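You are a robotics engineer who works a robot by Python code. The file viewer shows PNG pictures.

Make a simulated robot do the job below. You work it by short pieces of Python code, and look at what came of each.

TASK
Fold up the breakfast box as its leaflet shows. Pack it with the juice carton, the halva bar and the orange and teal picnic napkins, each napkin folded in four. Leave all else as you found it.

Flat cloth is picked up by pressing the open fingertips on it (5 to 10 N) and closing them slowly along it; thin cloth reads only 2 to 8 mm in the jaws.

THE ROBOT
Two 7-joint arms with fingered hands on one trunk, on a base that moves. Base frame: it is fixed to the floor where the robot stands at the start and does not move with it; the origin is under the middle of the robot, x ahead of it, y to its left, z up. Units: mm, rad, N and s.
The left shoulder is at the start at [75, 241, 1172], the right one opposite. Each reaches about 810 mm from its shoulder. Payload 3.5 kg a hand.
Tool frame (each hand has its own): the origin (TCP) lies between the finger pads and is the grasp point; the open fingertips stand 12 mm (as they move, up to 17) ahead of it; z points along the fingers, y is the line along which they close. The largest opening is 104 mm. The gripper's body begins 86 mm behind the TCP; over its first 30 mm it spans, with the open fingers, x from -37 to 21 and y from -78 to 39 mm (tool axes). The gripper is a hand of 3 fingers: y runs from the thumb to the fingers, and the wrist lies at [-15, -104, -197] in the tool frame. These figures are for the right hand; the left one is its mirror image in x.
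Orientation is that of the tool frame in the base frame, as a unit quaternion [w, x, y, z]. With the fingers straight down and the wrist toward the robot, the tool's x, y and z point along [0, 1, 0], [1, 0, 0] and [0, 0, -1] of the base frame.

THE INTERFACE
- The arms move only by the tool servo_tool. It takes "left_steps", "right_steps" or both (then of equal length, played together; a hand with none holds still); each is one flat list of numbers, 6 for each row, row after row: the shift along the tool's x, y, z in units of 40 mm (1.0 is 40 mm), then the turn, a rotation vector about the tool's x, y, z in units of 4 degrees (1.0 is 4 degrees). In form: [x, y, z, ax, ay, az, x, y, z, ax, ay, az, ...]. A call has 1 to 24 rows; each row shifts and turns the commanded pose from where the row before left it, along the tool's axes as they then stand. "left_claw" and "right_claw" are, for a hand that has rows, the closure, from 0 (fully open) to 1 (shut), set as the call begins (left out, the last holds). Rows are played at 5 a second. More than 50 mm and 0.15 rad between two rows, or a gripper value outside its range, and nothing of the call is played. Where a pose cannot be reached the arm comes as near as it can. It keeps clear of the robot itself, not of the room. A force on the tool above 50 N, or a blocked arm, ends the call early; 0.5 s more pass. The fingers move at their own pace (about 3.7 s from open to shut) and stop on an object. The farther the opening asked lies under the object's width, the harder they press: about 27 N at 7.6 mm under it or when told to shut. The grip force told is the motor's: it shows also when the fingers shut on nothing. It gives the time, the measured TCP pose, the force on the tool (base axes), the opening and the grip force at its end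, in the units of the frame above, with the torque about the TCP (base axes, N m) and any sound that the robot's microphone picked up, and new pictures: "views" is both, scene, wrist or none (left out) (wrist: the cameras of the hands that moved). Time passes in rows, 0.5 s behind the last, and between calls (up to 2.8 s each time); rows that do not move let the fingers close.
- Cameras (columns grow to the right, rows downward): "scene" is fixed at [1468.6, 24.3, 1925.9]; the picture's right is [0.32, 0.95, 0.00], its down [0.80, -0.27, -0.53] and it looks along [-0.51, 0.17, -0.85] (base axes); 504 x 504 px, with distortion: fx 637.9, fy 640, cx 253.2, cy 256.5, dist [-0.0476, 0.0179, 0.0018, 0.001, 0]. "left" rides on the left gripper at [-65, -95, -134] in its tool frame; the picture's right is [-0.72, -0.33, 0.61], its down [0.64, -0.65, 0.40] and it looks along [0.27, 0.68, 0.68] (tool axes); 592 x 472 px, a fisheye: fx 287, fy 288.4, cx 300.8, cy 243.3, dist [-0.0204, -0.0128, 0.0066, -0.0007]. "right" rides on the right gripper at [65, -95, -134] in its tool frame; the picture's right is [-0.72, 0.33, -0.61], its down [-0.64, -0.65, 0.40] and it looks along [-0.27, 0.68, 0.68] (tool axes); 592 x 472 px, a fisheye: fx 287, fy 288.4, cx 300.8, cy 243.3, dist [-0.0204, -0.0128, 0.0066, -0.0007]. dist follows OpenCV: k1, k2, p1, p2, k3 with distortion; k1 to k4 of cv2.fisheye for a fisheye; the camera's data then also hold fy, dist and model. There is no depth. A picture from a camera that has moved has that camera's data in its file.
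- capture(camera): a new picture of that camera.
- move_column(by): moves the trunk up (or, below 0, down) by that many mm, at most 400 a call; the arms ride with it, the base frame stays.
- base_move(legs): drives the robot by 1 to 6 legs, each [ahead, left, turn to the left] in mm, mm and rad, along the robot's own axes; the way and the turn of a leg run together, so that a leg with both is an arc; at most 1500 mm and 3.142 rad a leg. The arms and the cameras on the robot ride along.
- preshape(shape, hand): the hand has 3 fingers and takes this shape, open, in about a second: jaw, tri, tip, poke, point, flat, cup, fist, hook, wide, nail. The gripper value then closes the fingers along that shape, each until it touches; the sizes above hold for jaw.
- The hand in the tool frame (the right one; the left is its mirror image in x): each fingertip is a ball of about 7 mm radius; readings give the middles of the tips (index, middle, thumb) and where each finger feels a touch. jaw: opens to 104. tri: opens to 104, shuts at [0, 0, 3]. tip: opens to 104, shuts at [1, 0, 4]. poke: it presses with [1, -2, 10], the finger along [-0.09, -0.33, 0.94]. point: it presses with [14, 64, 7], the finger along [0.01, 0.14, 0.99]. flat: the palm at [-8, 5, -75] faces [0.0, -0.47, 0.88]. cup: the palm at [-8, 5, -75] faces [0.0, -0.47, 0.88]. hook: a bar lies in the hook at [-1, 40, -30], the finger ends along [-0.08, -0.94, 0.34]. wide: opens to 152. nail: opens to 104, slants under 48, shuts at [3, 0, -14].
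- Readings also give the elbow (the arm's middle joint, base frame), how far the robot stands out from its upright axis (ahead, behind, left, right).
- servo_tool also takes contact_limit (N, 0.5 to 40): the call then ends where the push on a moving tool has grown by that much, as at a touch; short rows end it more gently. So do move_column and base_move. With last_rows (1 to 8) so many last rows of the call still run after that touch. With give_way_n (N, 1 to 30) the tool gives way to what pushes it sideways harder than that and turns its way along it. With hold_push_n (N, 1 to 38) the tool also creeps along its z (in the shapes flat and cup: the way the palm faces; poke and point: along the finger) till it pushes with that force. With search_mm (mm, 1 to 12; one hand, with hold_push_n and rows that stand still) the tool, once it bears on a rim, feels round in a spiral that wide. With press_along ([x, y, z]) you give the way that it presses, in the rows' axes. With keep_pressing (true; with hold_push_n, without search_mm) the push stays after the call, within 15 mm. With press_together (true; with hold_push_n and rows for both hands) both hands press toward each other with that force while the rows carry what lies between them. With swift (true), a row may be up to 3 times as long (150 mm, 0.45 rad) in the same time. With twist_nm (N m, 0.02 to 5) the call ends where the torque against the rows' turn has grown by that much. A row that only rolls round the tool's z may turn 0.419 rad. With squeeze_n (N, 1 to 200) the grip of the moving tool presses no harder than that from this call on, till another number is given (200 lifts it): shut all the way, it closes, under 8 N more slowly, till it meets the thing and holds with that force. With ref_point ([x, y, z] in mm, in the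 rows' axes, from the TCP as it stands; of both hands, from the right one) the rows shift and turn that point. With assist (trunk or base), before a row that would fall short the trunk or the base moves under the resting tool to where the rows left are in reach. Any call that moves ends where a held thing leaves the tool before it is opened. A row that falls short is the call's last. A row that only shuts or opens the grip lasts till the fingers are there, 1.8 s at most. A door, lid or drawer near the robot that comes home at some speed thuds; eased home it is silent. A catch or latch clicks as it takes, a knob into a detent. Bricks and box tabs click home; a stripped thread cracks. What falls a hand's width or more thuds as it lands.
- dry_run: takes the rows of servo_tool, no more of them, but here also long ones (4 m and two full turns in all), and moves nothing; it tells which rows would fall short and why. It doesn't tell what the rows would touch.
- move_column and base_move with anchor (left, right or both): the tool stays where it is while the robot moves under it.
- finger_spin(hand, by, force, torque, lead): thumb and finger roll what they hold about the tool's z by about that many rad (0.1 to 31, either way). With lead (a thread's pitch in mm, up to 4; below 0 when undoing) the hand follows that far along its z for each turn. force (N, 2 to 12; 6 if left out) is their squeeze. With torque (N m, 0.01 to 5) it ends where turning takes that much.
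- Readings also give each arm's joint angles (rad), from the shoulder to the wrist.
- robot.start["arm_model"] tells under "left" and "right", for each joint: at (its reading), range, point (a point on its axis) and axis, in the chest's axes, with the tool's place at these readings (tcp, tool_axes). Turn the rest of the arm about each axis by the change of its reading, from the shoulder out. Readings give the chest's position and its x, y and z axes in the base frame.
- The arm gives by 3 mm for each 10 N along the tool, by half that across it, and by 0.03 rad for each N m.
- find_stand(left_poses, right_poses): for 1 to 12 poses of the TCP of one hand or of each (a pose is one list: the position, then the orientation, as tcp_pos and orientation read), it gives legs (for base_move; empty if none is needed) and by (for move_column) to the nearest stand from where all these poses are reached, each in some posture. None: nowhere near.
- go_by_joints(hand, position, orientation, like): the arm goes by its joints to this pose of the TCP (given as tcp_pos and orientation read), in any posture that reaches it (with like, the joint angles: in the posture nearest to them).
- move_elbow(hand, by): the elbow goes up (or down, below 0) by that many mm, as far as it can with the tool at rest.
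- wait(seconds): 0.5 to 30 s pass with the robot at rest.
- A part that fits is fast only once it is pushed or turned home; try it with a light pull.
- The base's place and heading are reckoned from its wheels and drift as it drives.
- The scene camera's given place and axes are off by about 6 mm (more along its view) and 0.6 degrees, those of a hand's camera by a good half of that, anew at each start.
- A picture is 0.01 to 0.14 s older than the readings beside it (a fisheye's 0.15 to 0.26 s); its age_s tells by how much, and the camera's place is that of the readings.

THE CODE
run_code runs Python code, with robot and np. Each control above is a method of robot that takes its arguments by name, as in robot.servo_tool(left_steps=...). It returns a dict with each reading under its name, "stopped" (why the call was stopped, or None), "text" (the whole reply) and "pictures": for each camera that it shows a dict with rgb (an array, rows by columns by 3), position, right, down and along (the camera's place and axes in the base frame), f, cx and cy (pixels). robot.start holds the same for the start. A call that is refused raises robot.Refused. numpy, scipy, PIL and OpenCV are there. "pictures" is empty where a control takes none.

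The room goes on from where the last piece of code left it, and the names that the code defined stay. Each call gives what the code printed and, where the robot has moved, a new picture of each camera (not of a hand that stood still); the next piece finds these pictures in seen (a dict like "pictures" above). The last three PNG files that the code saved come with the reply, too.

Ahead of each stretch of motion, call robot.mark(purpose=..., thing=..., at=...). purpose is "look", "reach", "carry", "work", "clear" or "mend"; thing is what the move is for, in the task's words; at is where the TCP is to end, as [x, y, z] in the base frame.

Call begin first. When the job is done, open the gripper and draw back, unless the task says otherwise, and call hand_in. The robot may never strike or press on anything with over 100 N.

Request:
begin()

```text
The code runs in /workdir/runs/start0.
time_s: 0.0
left_tcp_pos: [491.2, 325.8, 1014.0]
left_orientation: [-0.001, 0.707, 0.707, -0.001]
left_wrist_force: [0.0, 0.0, 0.0]
left_wrist_torque: [0.0, 0.0, 0.0]
left_width: 103.8
left_grasp_force: 0.1
left_shape: jaw
left_fingertips: [[-5.6, 58.0, 2.8], [11.0, 58.8, 4.2], [-0.1, -58.6, 2.0]]
left_joint angles: [0.84, 0.983, -0.304, 2.136, 0.948, -1.691, 0.632]
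left_elbow: [207.0, 487.0, 1055.0]
right_tcp_pos: [448.6, -108.6, 925.9]
right_orientation: [-0.001, 0.707, 0.708, -0.001]
right_wrist_force: [0.0, 0.0, 0.0]
right_wrist_torque: [0.0, 0.0, 0.0]
right_width: 103.5
right_grasp_force: 0.0
right_shape: jaw
right_fingertips: [[6.4, 56.8, 2.7], [-10.9, 59.1, 3.7], [0.2, -59.4, 1.4]]
right_joint angles: [0.485, -0.094, -0.41, 2.269, -0.227, -2.005, 0.271]
right_elbow: [197.0, -201.0, 898.0]
trunk travel left (down, up): [-269.0, 485.0]
robot x, y, heading: [-4.6, -2.7, 0.002]
stands out: [570.0, 240.0, 560.0, 300.0]
chest position: [55.2, -0.0, 1175.3]
chest axes: [[0.9882, 0.0, -0.1533], [0.0, 1.0, 0.0], [0.1533, 0.0, 0.9882]]
at 0 s; pictures: scene, right, left
```

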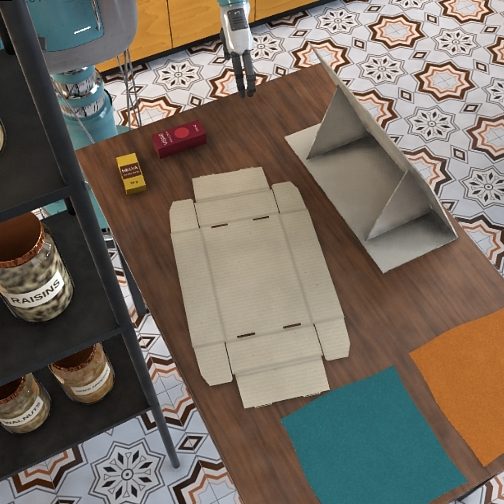

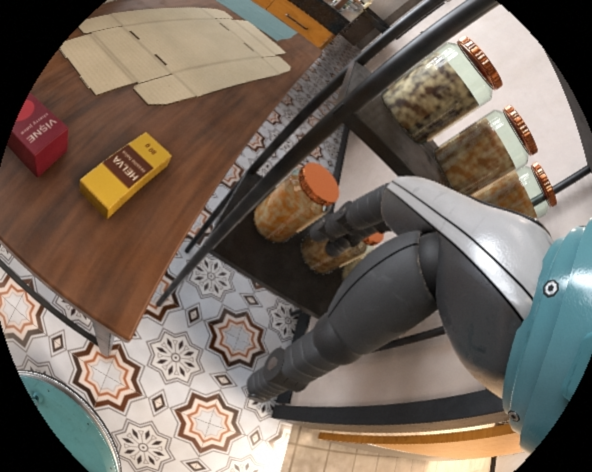

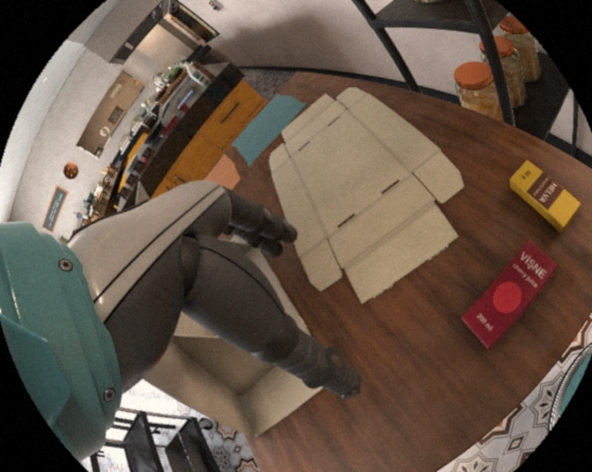

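```python
import numpy as np, cv2, json
from PIL import Image
print(robot.start.keys())
for k,v in robot.start['pictures'].items():
    print(k,{a:(b if a!='rgb' else b.shape) for a,b in v.items()})
print(robot.start['arm_model'])
print(robot.start['text'])
def save(p,name,s=2,crop=None):
    im=p['rgb'] if isinstance(p,dict) else p
    if crop is not None:
        im=im[crop[1]:crop[3],crop[0]:crop[2]]
    im=cv2.resize(np.ascontiguousarray(im),None,fx=s,fy=s,interpolation=cv2.INTER_CUBIC)
    Image.fromarray(im).save(name)
P0=robot.start['pictures']
save(P0['scene'],'s.png',3); save(P0['left'],'l.png',2.5); save(P0['right'],'r.png',2.5)
```

```text
dict_keys(['stopped', 'text', 'time_s', 'left_tcp_pos', 'left_orientation', 'left_wrist_force', 'left_wrist_torque', 'left_width', 'left_grasp_force', 'left_shape', 'left_fingertips', 'left_joint angles', 'left_elbow', 'right_tcp_pos', 'right_orientation', 'right_wrist_force', 'right_wrist_torque', 'right_width', 'right_grasp_force', 'right_shape', 'right_fingertips', 'right_joint angles', 'right_elbow', 'trunk travel left (down, up)', 'robot x, y, heading', 'stands out', 'chest position', 'chest axes', 'pictures', 'arm_model'])
scene {'position': array([1468.6,   24.3, 1925.9]), 'right': array([0.322 , 0.9467, 0.    ]), 'down': array([ 0.8006, -0.2723, -0.5338]), 'along': array([-0.5054,  0.1719, -0.8456]), 'f': 637.9, 'cx': 253.2, 'cy': 256.5, 'fy': 640.0, 'dist': array([-0.0476,  0.0179,  0.0018,  0.001 ,  0.    ]), 'model': 'radial', 'age_s': 0.042, 'rgb': (504, 504, 3)}
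right {'position': array([ 353. ,  -43.4, 1060.2]), 'right': array([ 0.3273, -0.7183,  0.6139]), 'down': array([-0.6525, -0.6417, -0.4029]), 'along': array([ 0.6834, -0.2687, -0.6789]), 'f': 287.0, 'cx': 300.8, 'cy': 243.3, 'fy': 288.4, 'dist': array([-0.0204, -0.0128,  0.0066, -0.0007]), 'model': 'fisheye', 'age_s': 0.203, 'rgb': (472, 592, 3)}
left {'position': array([ 396.3,  261.7, 1148.1]), 'right': array([-0.3273, -0.7192, -0.6128]), 'down': array([-0.6526,  0.6411, -0.4039]), 'along': array([ 0.6834,  0.2677, -0.6792]), 'f': 287.0, 'cx': 300.8, 'cy': 243.3, 'fy': 288.4, 'dist': array([-0.0204, -0.0128,  0.0066, -0.0007]), 'model': 'fisheye', 'age_s': 0.196, 'rgb': (472, 592, 3)}
{'left': {'at': [0.8402, 0.98314, -0.30456, 2.13716, 0.94754, -1.69122, 0.63198], 'range': [[-1.15192, 2.96706], [-0.40143, 2.56563], [-2.56563, 2.56563], [0.03491, 2.51327], [-2.86234, 2.86234], [-2.00713, 2.00713], [-3.00197, 3.00197]], 'point': [[20.0, 173.5, 0.0], [20.0, 240.5, 0.0], [57.4, 315.8, -33.5], [168.2, 486.7, -95.9], [233.0, 452.1, -38.0], [322.4, 341.0, 86.5], [361.8, 341.0, 48.1]], 'axis': [[0.0, -1.0, 0.0], [0.6673, 0.0, 0.7448], [-0.4129, -0.8323, 0.3699], [0.3912, -0.5289, -0.7531], [-0.4726, 0.5868, -0.6575], [-0.4128, -0.8066, -0.4231], [-0.7162, 0.0005, 0.6979]], 'slides': [False, False, False, False, False, False, False], 'tcp': [455.6, 325.8, -92.5], 'tool_axes': [[0.0006, 1.0, 0.0], [0.9884, -0.0006, 0.152], [0.152, -0.0001, -0.9884]]}, 'right': {'at': [0.48573, -0.09425, -0.40998, 2.2698, -0.22759, -2.00521, 0.27018], 'range': [[-1.15192, 2.96706], [-0.40143, 2.56563], [-2.56563, 2.56563], [0.03491, 2.51327], [-2.86234, 2.86234], [-2.00713, 2.00713], [-3.00197, 3.00197]], 'point': [[20.0, -173.5, 0.0], [20.0, -240.5, 0.0], [62.1, -232.0, -79.7], [183.0, -200.7, -252.3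], [235.4, -169.7, -181.2], [293.7, -123.6, -7.1], [333.1, -123.6, -45.4]], 'axis': [[0.0, -1.0, 0.0], [-0.8843, 0.0, -0.4669], [0.4648, 0.0942, -0.8804], [0.3927, -0.9131, 0.1097], [0.3084, 0.2431, 0.9197], [0.1871, -0.9634, 0.192], [0.7162, 0.0, -0.6979]], 'slides': [False, False, False, False, False, False, False], 'tcp': [426.9, -108.6, -186.1], 'tool_axes': [[-0.0008, 1.0, -0.0008], [0.9884, 0.0009, 0.152], [0.152, -0.0007, -0.9884]]}}
time_s: 0.0
left_tcp_pos: [491.2, 325.8, 1014.0]
left_orientation: [-0.001, 0.707, 0.707, -0.001]
left_wrist_force: [0.0, 0.0, 0.0]
left_wrist_torque: [0.0, 0.0, 0.0]
left_width: 103.8
left_grasp_force: 0.1
left_shape: jaw
left_fingertips: [[-5.6, 58.0, 2.8], [11.0, 58.8, 4.2], [-0.1, -58.6, 2.0]]
left_joint angles: [0.84, 0.983, -0.304, 2.136, 0.948, -1.691, 0.632]
left_elbow: [207.0, 487.0, 1055.0]
right_tcp_pos: [448.6, -108.6, 925.9]
right_orientation: [-0.001, 0.707, 0.708, -0.001]
right_wrist_force: [0.0, 0.0, 0.0]
right_wrist_torque: [0.0, 0.0, 0.0]
right_width: 103.5
right_grasp_force: 0.0
right_shape: jaw
right_fingertips: [[6.4, 56.8, 2.7], [-10.9, 59.1, 3.7], [0.2, -59.4, 1.4]]
right_joint angles: [0.485, -0.094, -0.41, 2.269, -0.227, -2.005, 0.271]
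right_elbow: [197.0, -201.0, 898.0]
trunk travel left (down, up): [-269.0, 485.0]
robot x, y, heading: [-4.6, -2.7, 0.002]
stands out: [570.0, 240.0, 560.0, 300.0]
chest position: [55.2, -0.0, 1175.3]
chest axes: [[0.9882, 0.0, -0.1533], [0.0, 1.0, 0.0], [0.1533, 0.0, 0.9882]]
at 0 s; pictures: s.png, l.png, r.png
```

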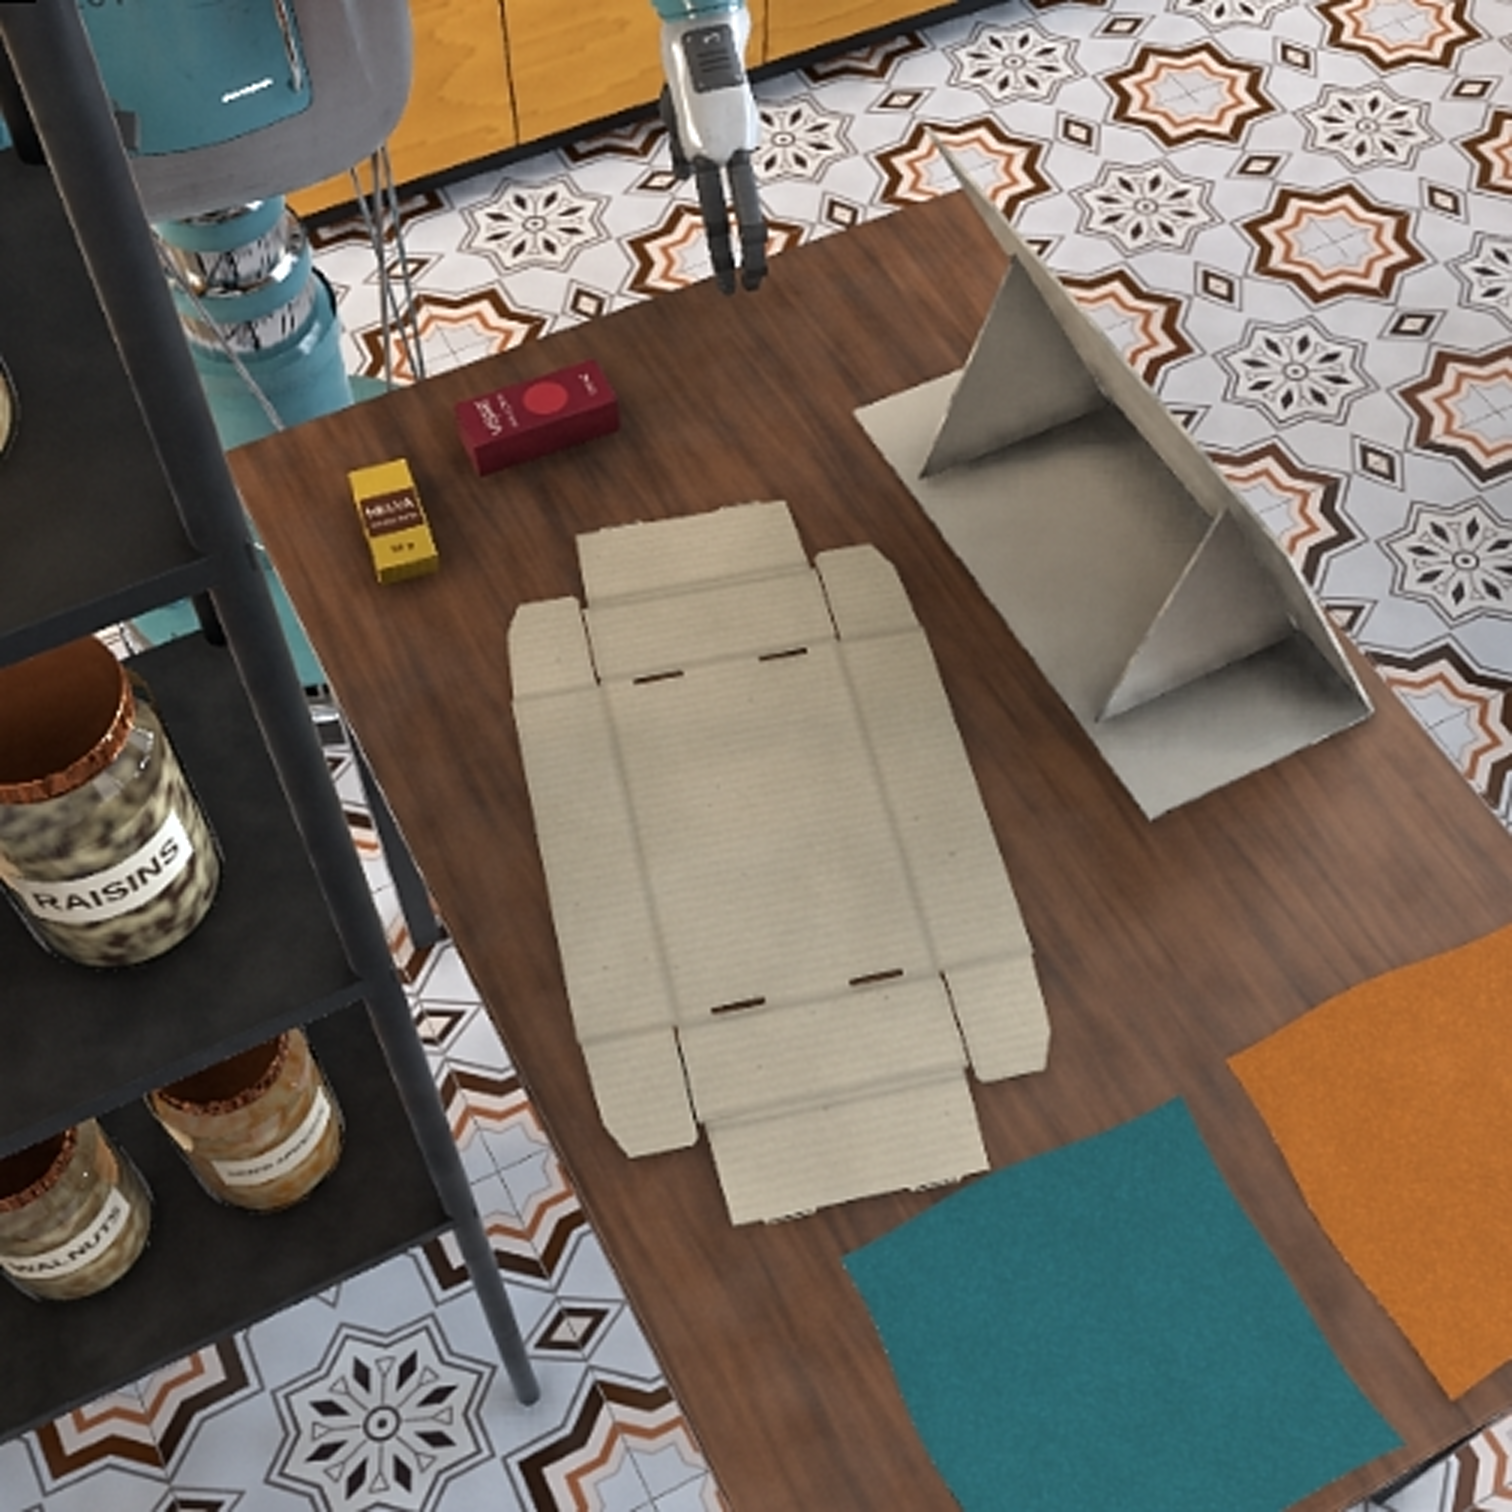

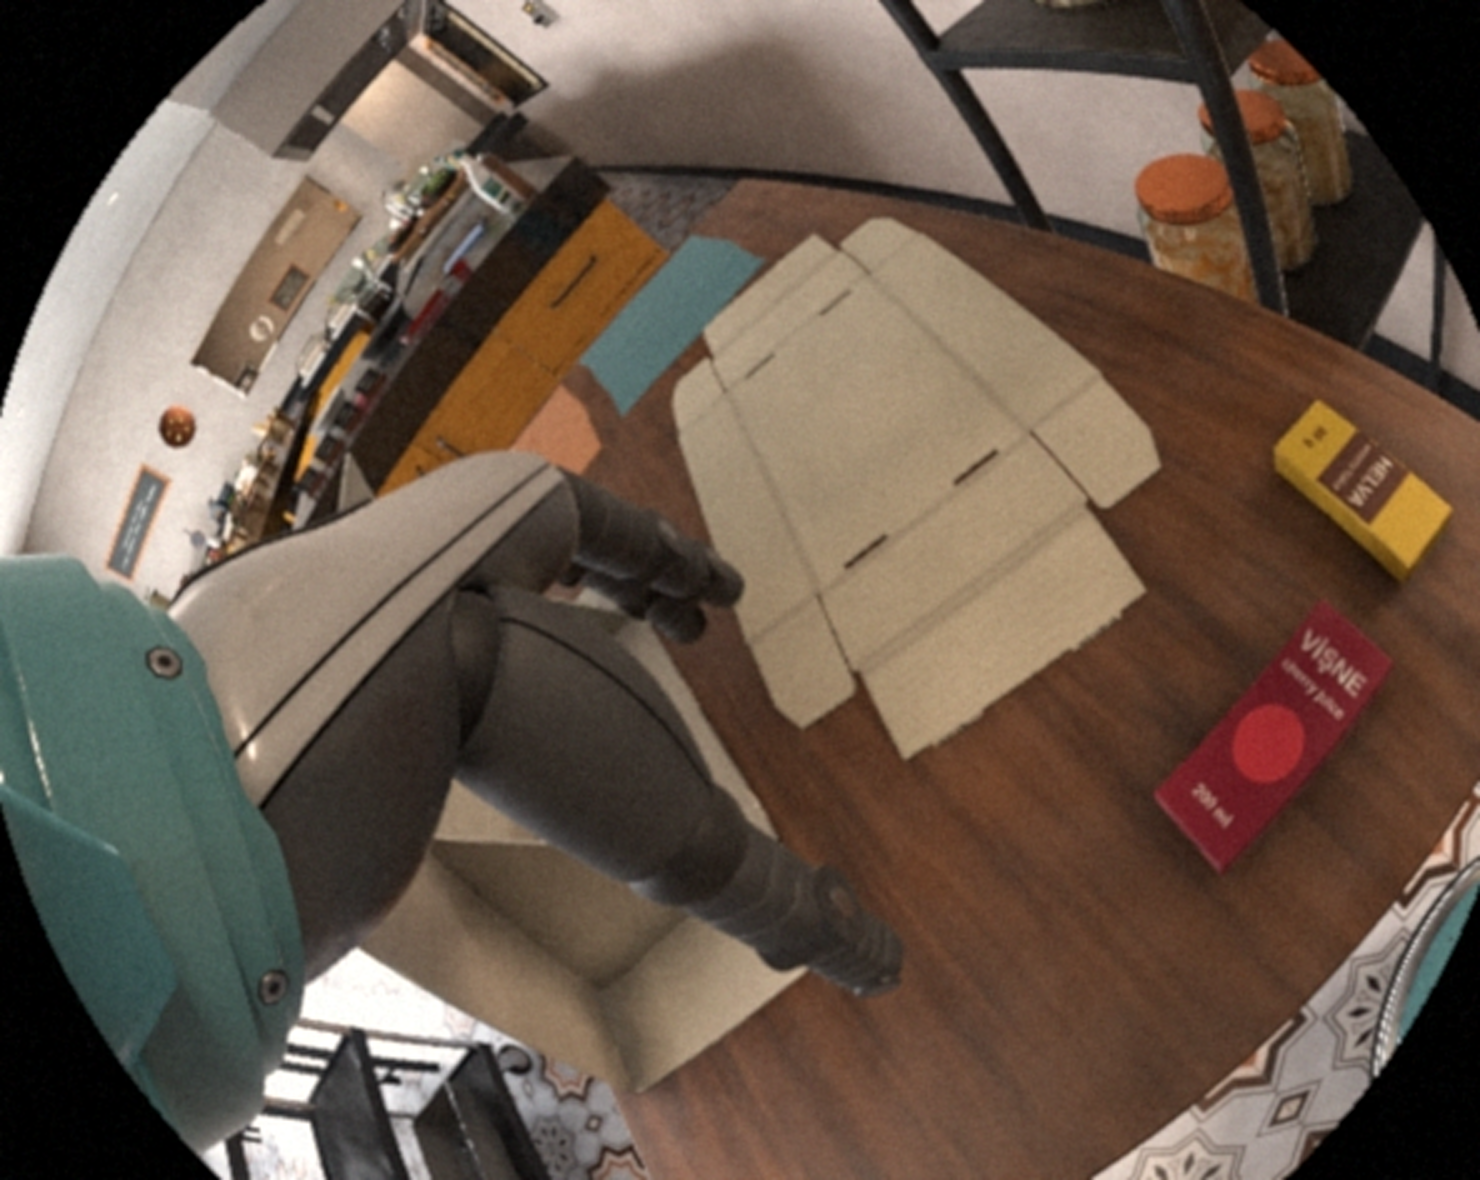

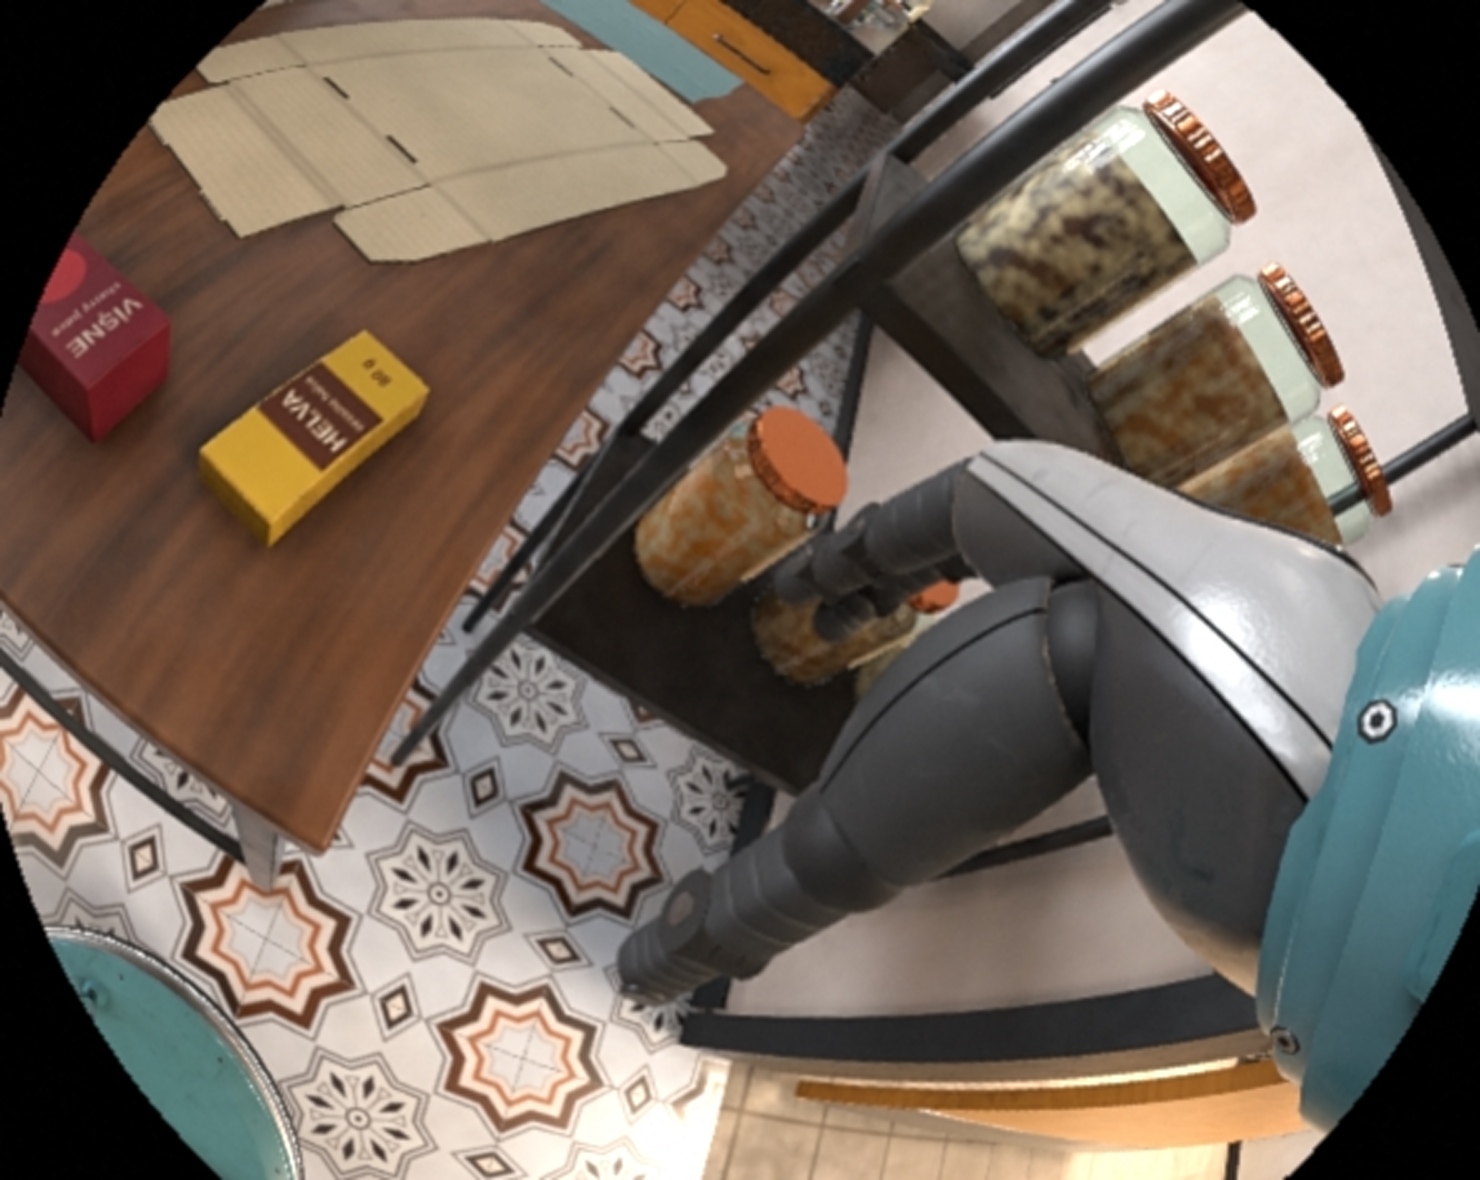

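```python
from scipy.spatial.transform import Rotation as Rot
np.set_printoptions(precision=1,suppress=True,linewidth=160)
def camR(p): return np.array([p['right'],p['down'],p['along']],float)
def K(p): return np.array([[p['f'],0,p['cx']],[0,p['fy'],p['cy']],[0,0,1]],float)
def ray(p,uv):
    uv=np.array(uv,float).reshape(-1,2)
    if p['model']=='fisheye':
        x=(uv[:,0]-p['cx'])/p['f']; y=(uv[:,1]-p['cy'])/p['fy']
        td=np.hypot(x,y); th=td.copy(); k=p['dist']
        for i in range(20):
            f=th*(1+k[0]*th**2+k[1]*th**4+k[2]*th**6+k[3]*th**8)-td
            df=1+3*k[0]*th**2+5*k[1]*th**4+7*k[2]*th**6+9*k[3]*th**8
            th-=f/df
        s=np.sin(th)/np.maximum(td,1e-9)
        d=np.c_[x*s,y*s,np.cos(th)]
    else:
        n=cv2.undistortPoints(uv.reshape(-1,1,2),K(p),np.array(p['dist'],float)).reshape(-1,2)
        d=np.c_[n,np.ones(len(n))]; d/=np.linalg.norm(d,axis=1)[:,None]
    return d@camR(p)
def proj(p,X):
    X=np.array(X,float).reshape(-1,3)
    c=(X-p['position'])@camR(p).T
    k=p['dist']
    if p['model']=='fisheye':
        r=np.hypot(c[:,0],c[:,1]); th=np.arctan2(r,c[:,2])
        td=th*(1+k[0]*th**2+k[1]*th**4+k[2]*th**6+k[3]*th**8)
        s=td/np.maximum(r,1e-9)
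        return np.c_[p['cx']+p['f']*c[:,0]*s,p['cy']+p['fy']*c[:,1]*s]
    x=c[:,0]/c[:,2]; y=c[:,1]/c[:,2]; r2=x*x+y*y
    rad=1+k[0]*r2+k[1]*r2**2+k[4]*r2**3
    xd=x*rad+2*k[2]*x*y+k[3]*(r2+2*x*x); yd=y*rad+k[2]*(r2+2*y*y)+2*k[3]*x*y
    return np.c_[p['cx']+p['f']*xd,p['cy']+p['fy']*yd]
def onz(p,uv,z):
    d=ray(p,uv); t=(z-p['position'][2])/d[:,2]
    return p['position']+d*t[:,None]
def tri(obs):
    A=np.zeros((3,3)); b=np.zeros(3); L=[]
    for p,uv in obs:
        d=ray(p,uv)[0]; M=np.eye(3)-np.outer(d,d); A+=M; b+=M@p['position']; L.append((M,p['position']))
    X=np.linalg.solve(A,b)
    return X,[round(float(np.linalg.norm(M@(X-o))),1) for M,o in L]
def U(uv,s,crop=(0,0)): return (np.array(uv,float)+0.5)/s-0.5+np.array(crop[:2])
S,L,R_=P0['scene'],P0['left'],P0['right']
pts={'slotNR':[(658,677),(976,467),(402,149)],'slotNL':[(783,655),(866,551),(337,88)],
'slotFR':[(738,1005),(836,302),(622,117)],'slotFL':[(876,977),(761,366),(562,67)],
'innerNR':[(577,536),(1145,590),(241,236)],'innerNL':[(785,501),(908,758),(152,122)]}
for k,(a,b,c) in pts.items():
    print(k,tri([(S,U(a,3)),(L,U(b,2.5)),(R_,U(c,2.5))]),tri([(L,U(b,2.5)),(R_,U(c,2.5))]))
```

```text
slotNR (array([702.9, 212.5, 806.5]), [4.9, 6.1, 2.3]) (array([709.9, 217. , 800.7]), [2.5, 2.5])
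slotNL (array([712.2, 302.8, 806.3]), [4.0, 5.4, 2.6]) (array([718.6, 308.2, 801.2]), [2.6, 2.6])
slotFR (array([963.6, 185.8, 805.8]), [4.9, 6.3, 2.5]) (array([975.5, 189.8, 800.2]), [2.8, 2.8])
slotFL (array([972.9, 276.5, 805.1]), [4.3, 7.0, 4.0]) (array([987. , 282.4, 798.5]), [4.0, 4.0])
innerNR (array([560.6, 193. , 806.9]), [5.2, 5.5, 1.4]) (array([564.3, 197.2, 802.1]), [1.6, 1.6])
innerNL (array([578. , 349.1, 801.9]), [3.9, 6.1, 7.1]) (array([587.3, 358.2, 789. ]), [3.3, 3.3])
at 0 s; pictures: none, as the robot has not moved
```

```python
def ortho(p,z,xr,yr,s=1.0,grid=50,name=None,marks=None):
    # picture up = +x, picture left = +y
    xs=np.arange(xr[1],xr[0],-1/s); ys=np.arange(yr[1],yr[0],-1/s)
    Y,X=np.meshgrid(ys,xs)
    uv=proj(p,np.c_[X.ravel(),Y.ravel(),np.full(X.size,z)]).astype(np.float32)
    im=cv2.remap(np.ascontiguousarray(p['rgb']),uv[:,0].reshape(X.shape),uv[:,1].reshape(X.shape),cv2.INTER_CUBIC)
    if grid:
        ov=im.copy()
        for x in range(int(np.ceil(xr[0]/grid))*grid,int(xr[1]),grid):
            r=int(round((xr[1]-x)*s)); cv2.line(ov,(0,r),(im.shape[1],r),(0,255,255),1); cv2.putText(im,str(x),(2,r-2),0,0.45,(255,255,0),1); cv2.putText(ov,str(x),(2,r-2),0,0.45,(255,255,0),1)
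        for y in range(int(np.ceil(yr[0]/grid))*grid,int(yr[1]),grid):
            c=int(round((yr[1]-y)*s)); cv2.line(ov,(c,0),(c,im.shape[0]),(0,255,255),1); cv2.putText(im,str(y),(c+2,12),0,0.45,(255,255,0),1); cv2.putText(ov,str(y),(c+2,12),0,0.45,(255,255,0),1)
        im=cv2.addWeighted(im,0.7,ov,0.3,0)
    if marks is not None:
        for m in marks: cv2.circle(im,(int(round((yr[1]-m[1])*s)),int(round((xr[1]-m[0])*s))),3,(255,0,255),-1)
    if name: Image.fromarray(im).save(name)
    return im
ortho(S,803,(200,1600),(-300,1000),1.0,100,'o1.png')
ortho(L,803,(200,1600),(-300,1000),1.0,100,'o2.png')
ortho(R_,803,(200,1600),(-300,1000),1.0,100,'o3.png');
```

```text
at 0 s; pictures: o1.png, o2.png, o3.png
```

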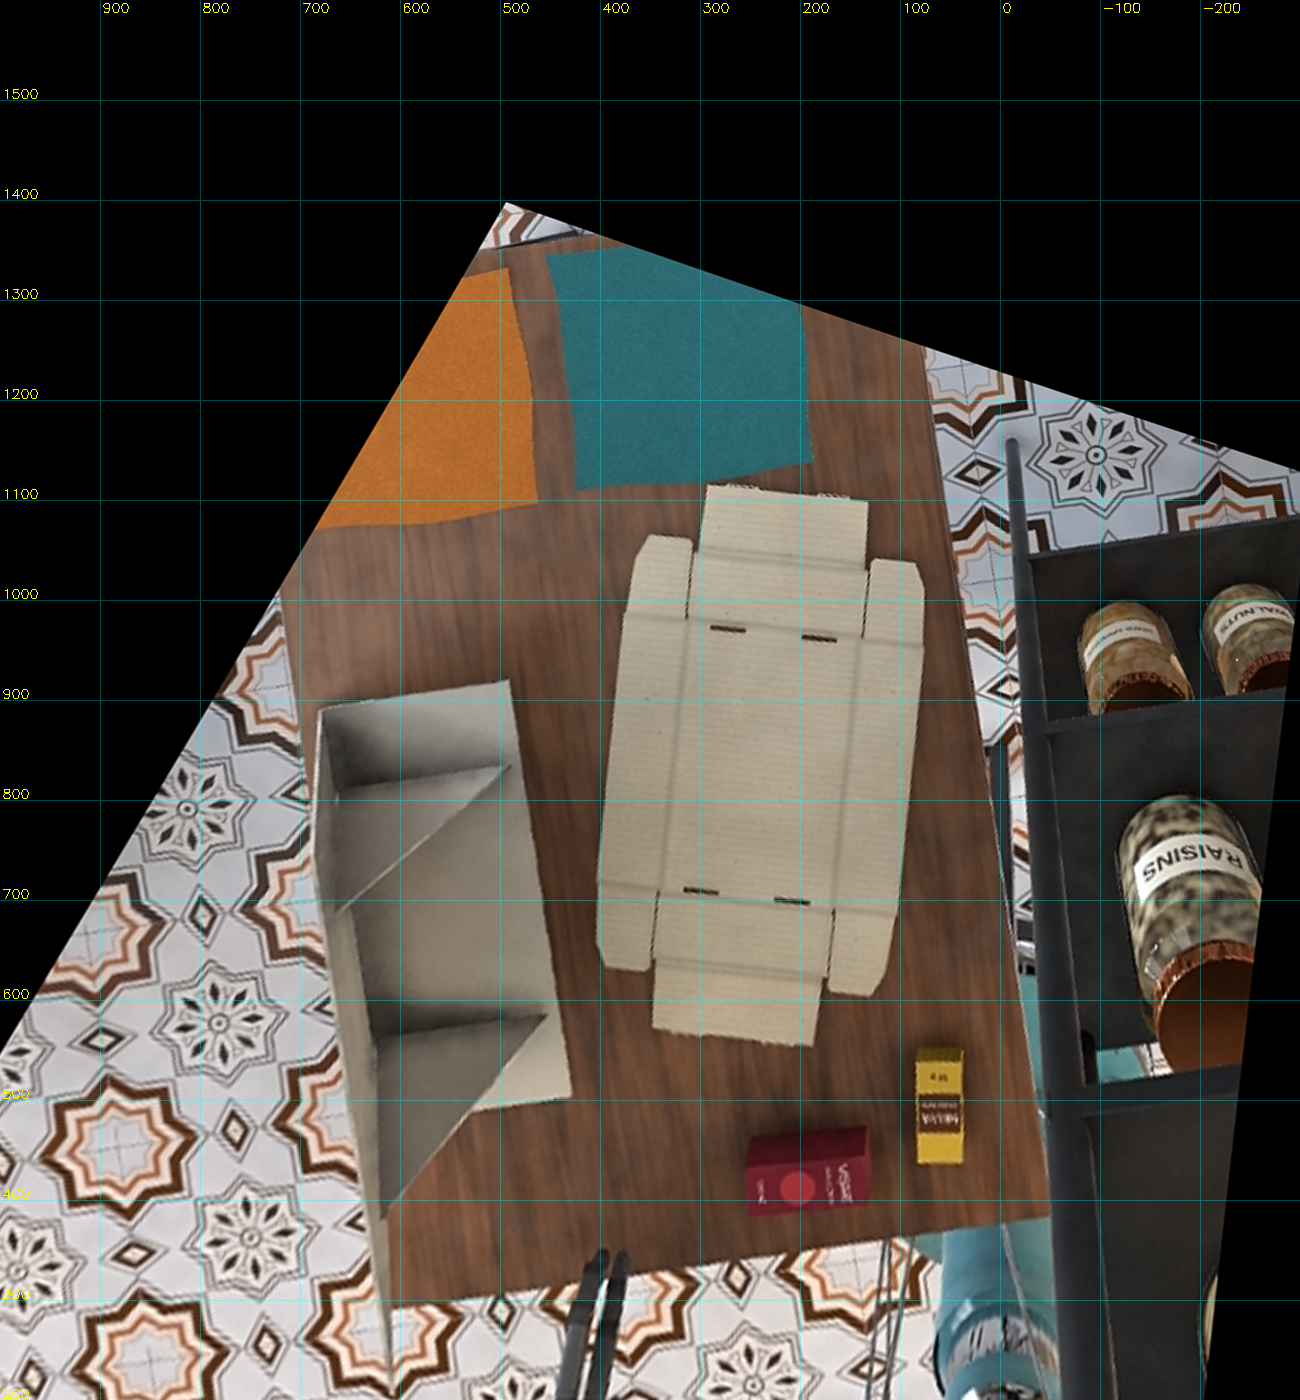

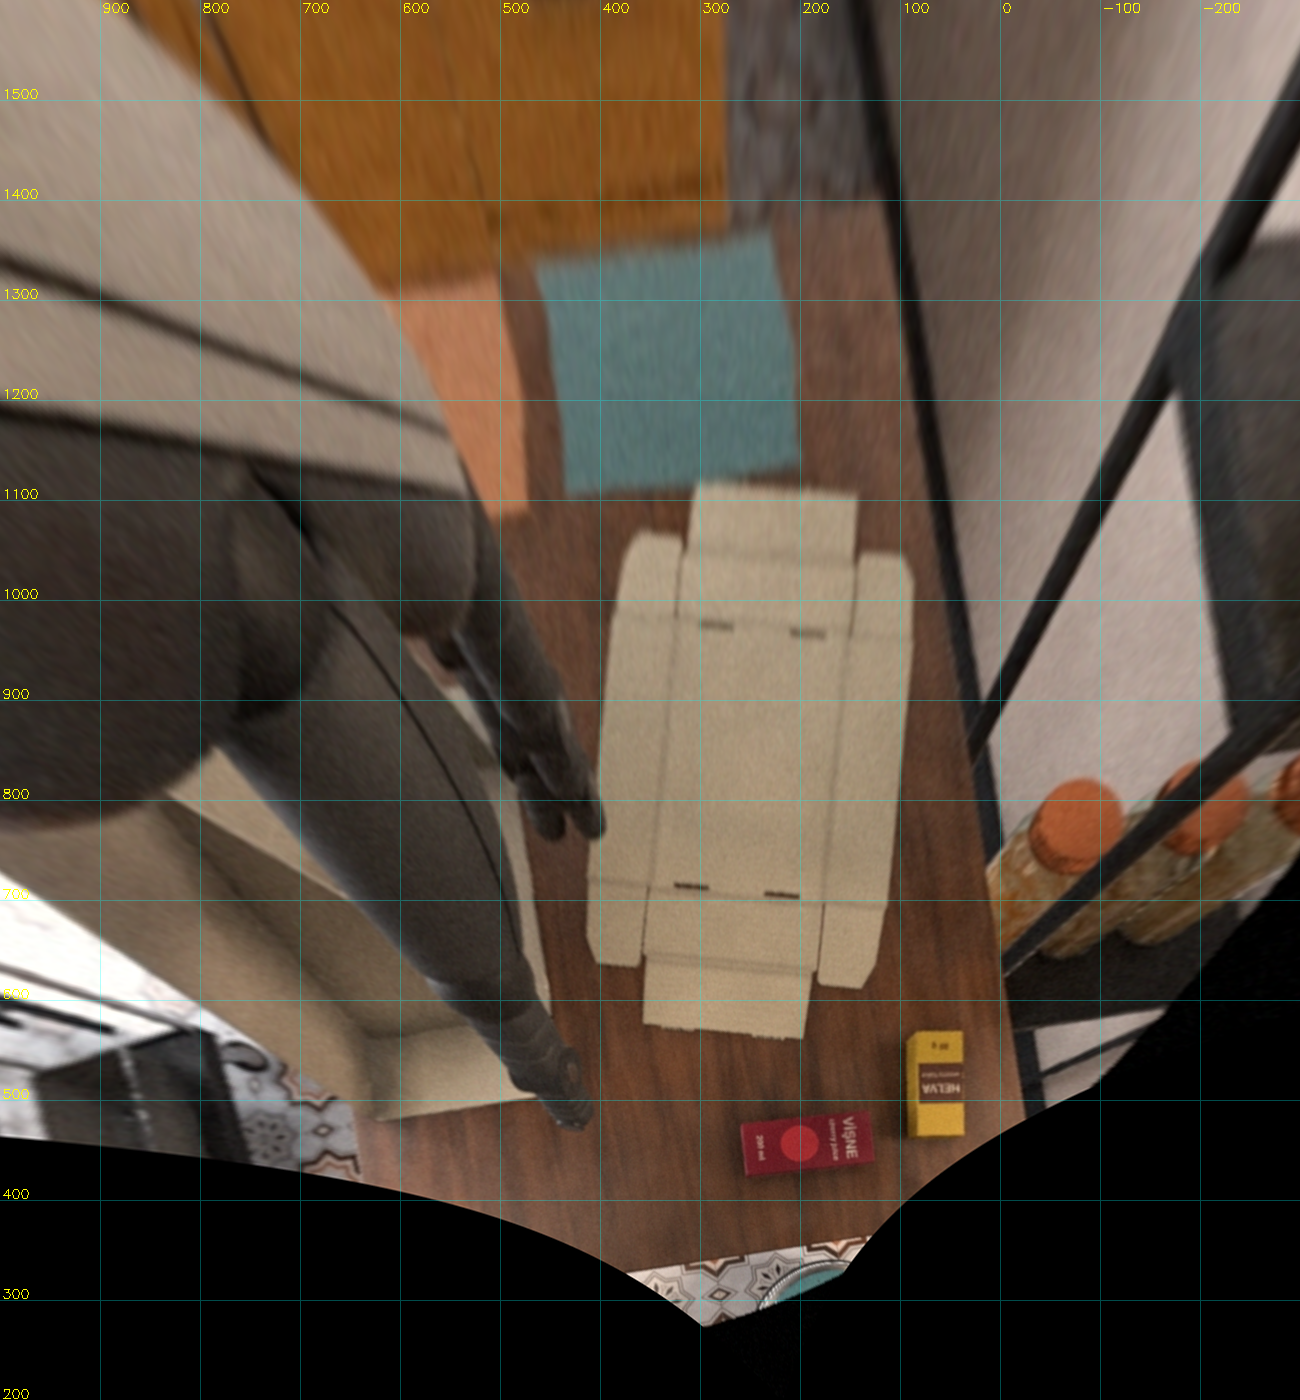

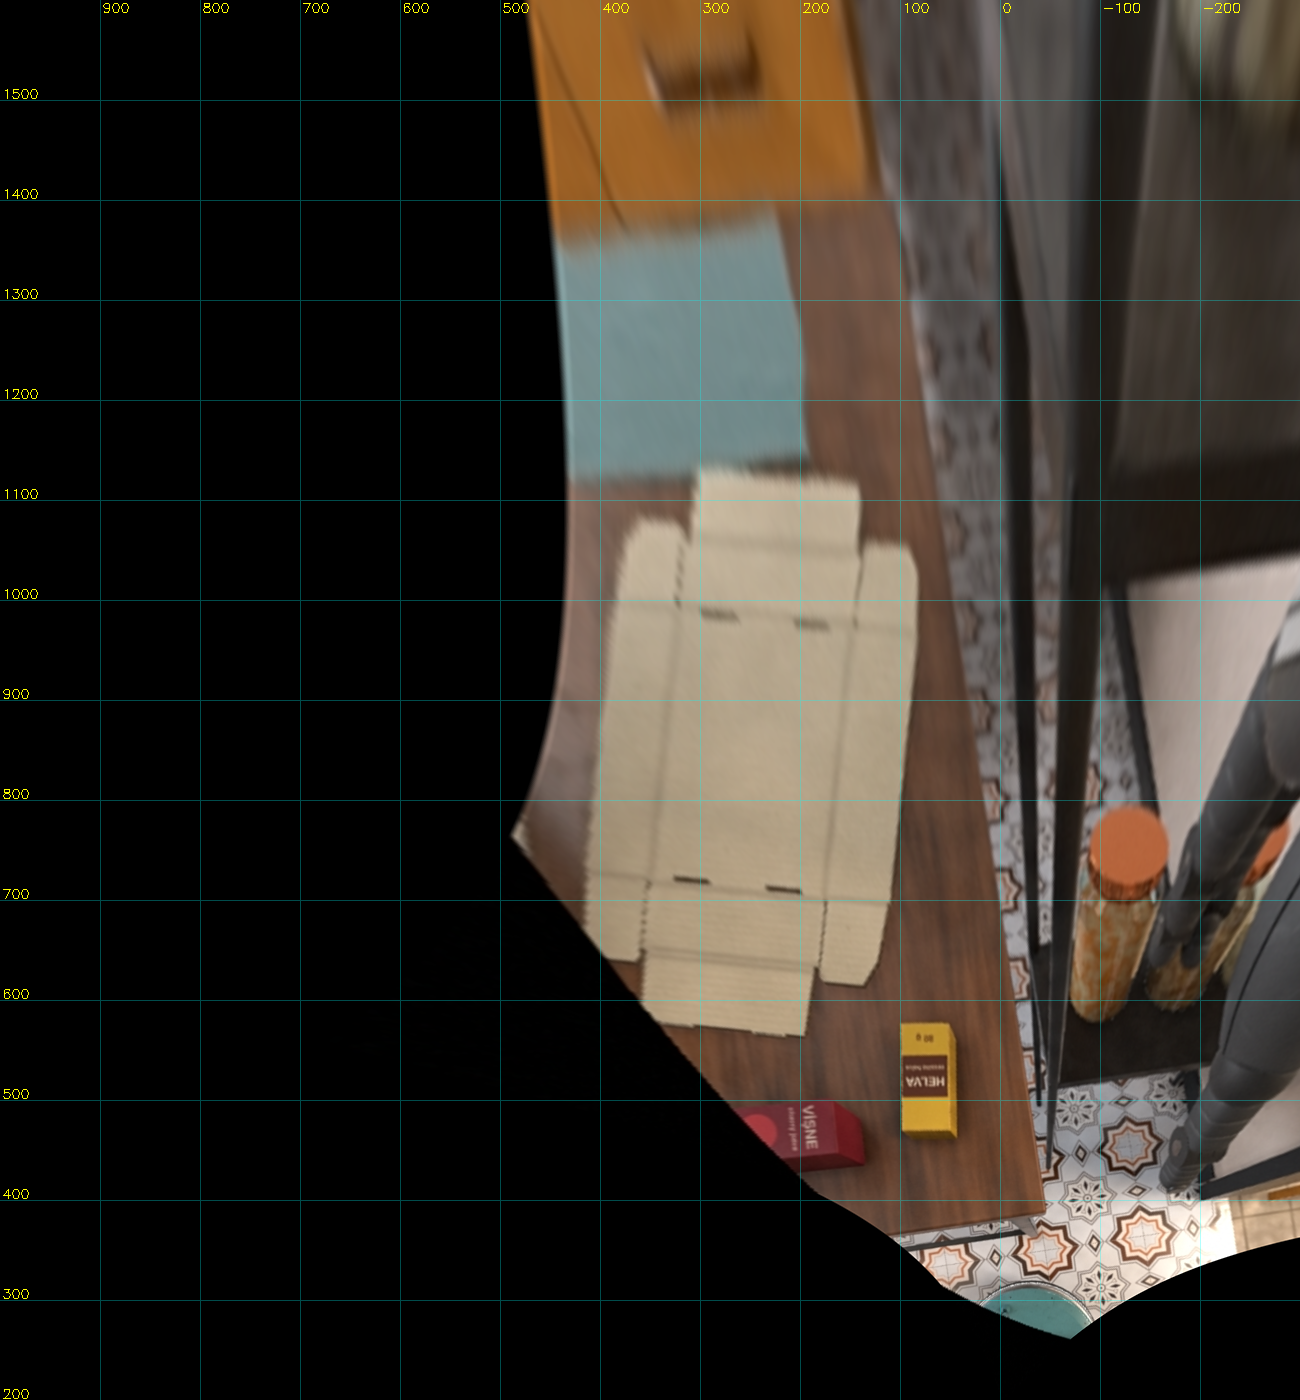

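```python
ortho(S,0,(-1500,3500),(-1500,3000),0.28,500,'o1.png')
ortho(L,0,(-1500,3500),(-1500,3000),0.28,500,'o2.png')
ortho(R_,0,(-1500,3500),(-1500,3000),0.28,500,'o3.png');
# shelf posts
print('post far foot',onz(S,U((527,1400),3),0), 'post near foot',onz(R_,U((398,762),2.5),0), onz(R_,U((470,627),2.5),0))
print('table leg',onz(R_,U((262,885),2.5),0))
for uv in [(50,932),(150,955),(230,1020),(285,1100),(298,1170)]: print([onz(R_,U(uv,2.5),z)[0] for z in (150,250)])
```

```text
post far foot [[938.  -39.7   0. ]] post near foot [[683.7 -66.    0. ]] [[946.5 -27.4   0. ]]
table leg [[401.2  -4.8   0. ]]
[array([151.7, 175.5, 150. ]), array([173.8, 151.5, 250. ])]
[array([226.3,  57.9, 150. ]), array([240.2,  46.8, 250. ])]
[array([226.6, -60.3, 150. ]), array([240.5, -58.4, 250. ])]
[array([ 178.7, -160.3,  150. ]), array([ 197.8, -147.5,  250. ])]
[array([ 101. , -211.4,  150. ]), array([ 128.7, -193. ,  250. ])]
at 0 s; pictures: o1.png, o2.png, o3.png
```

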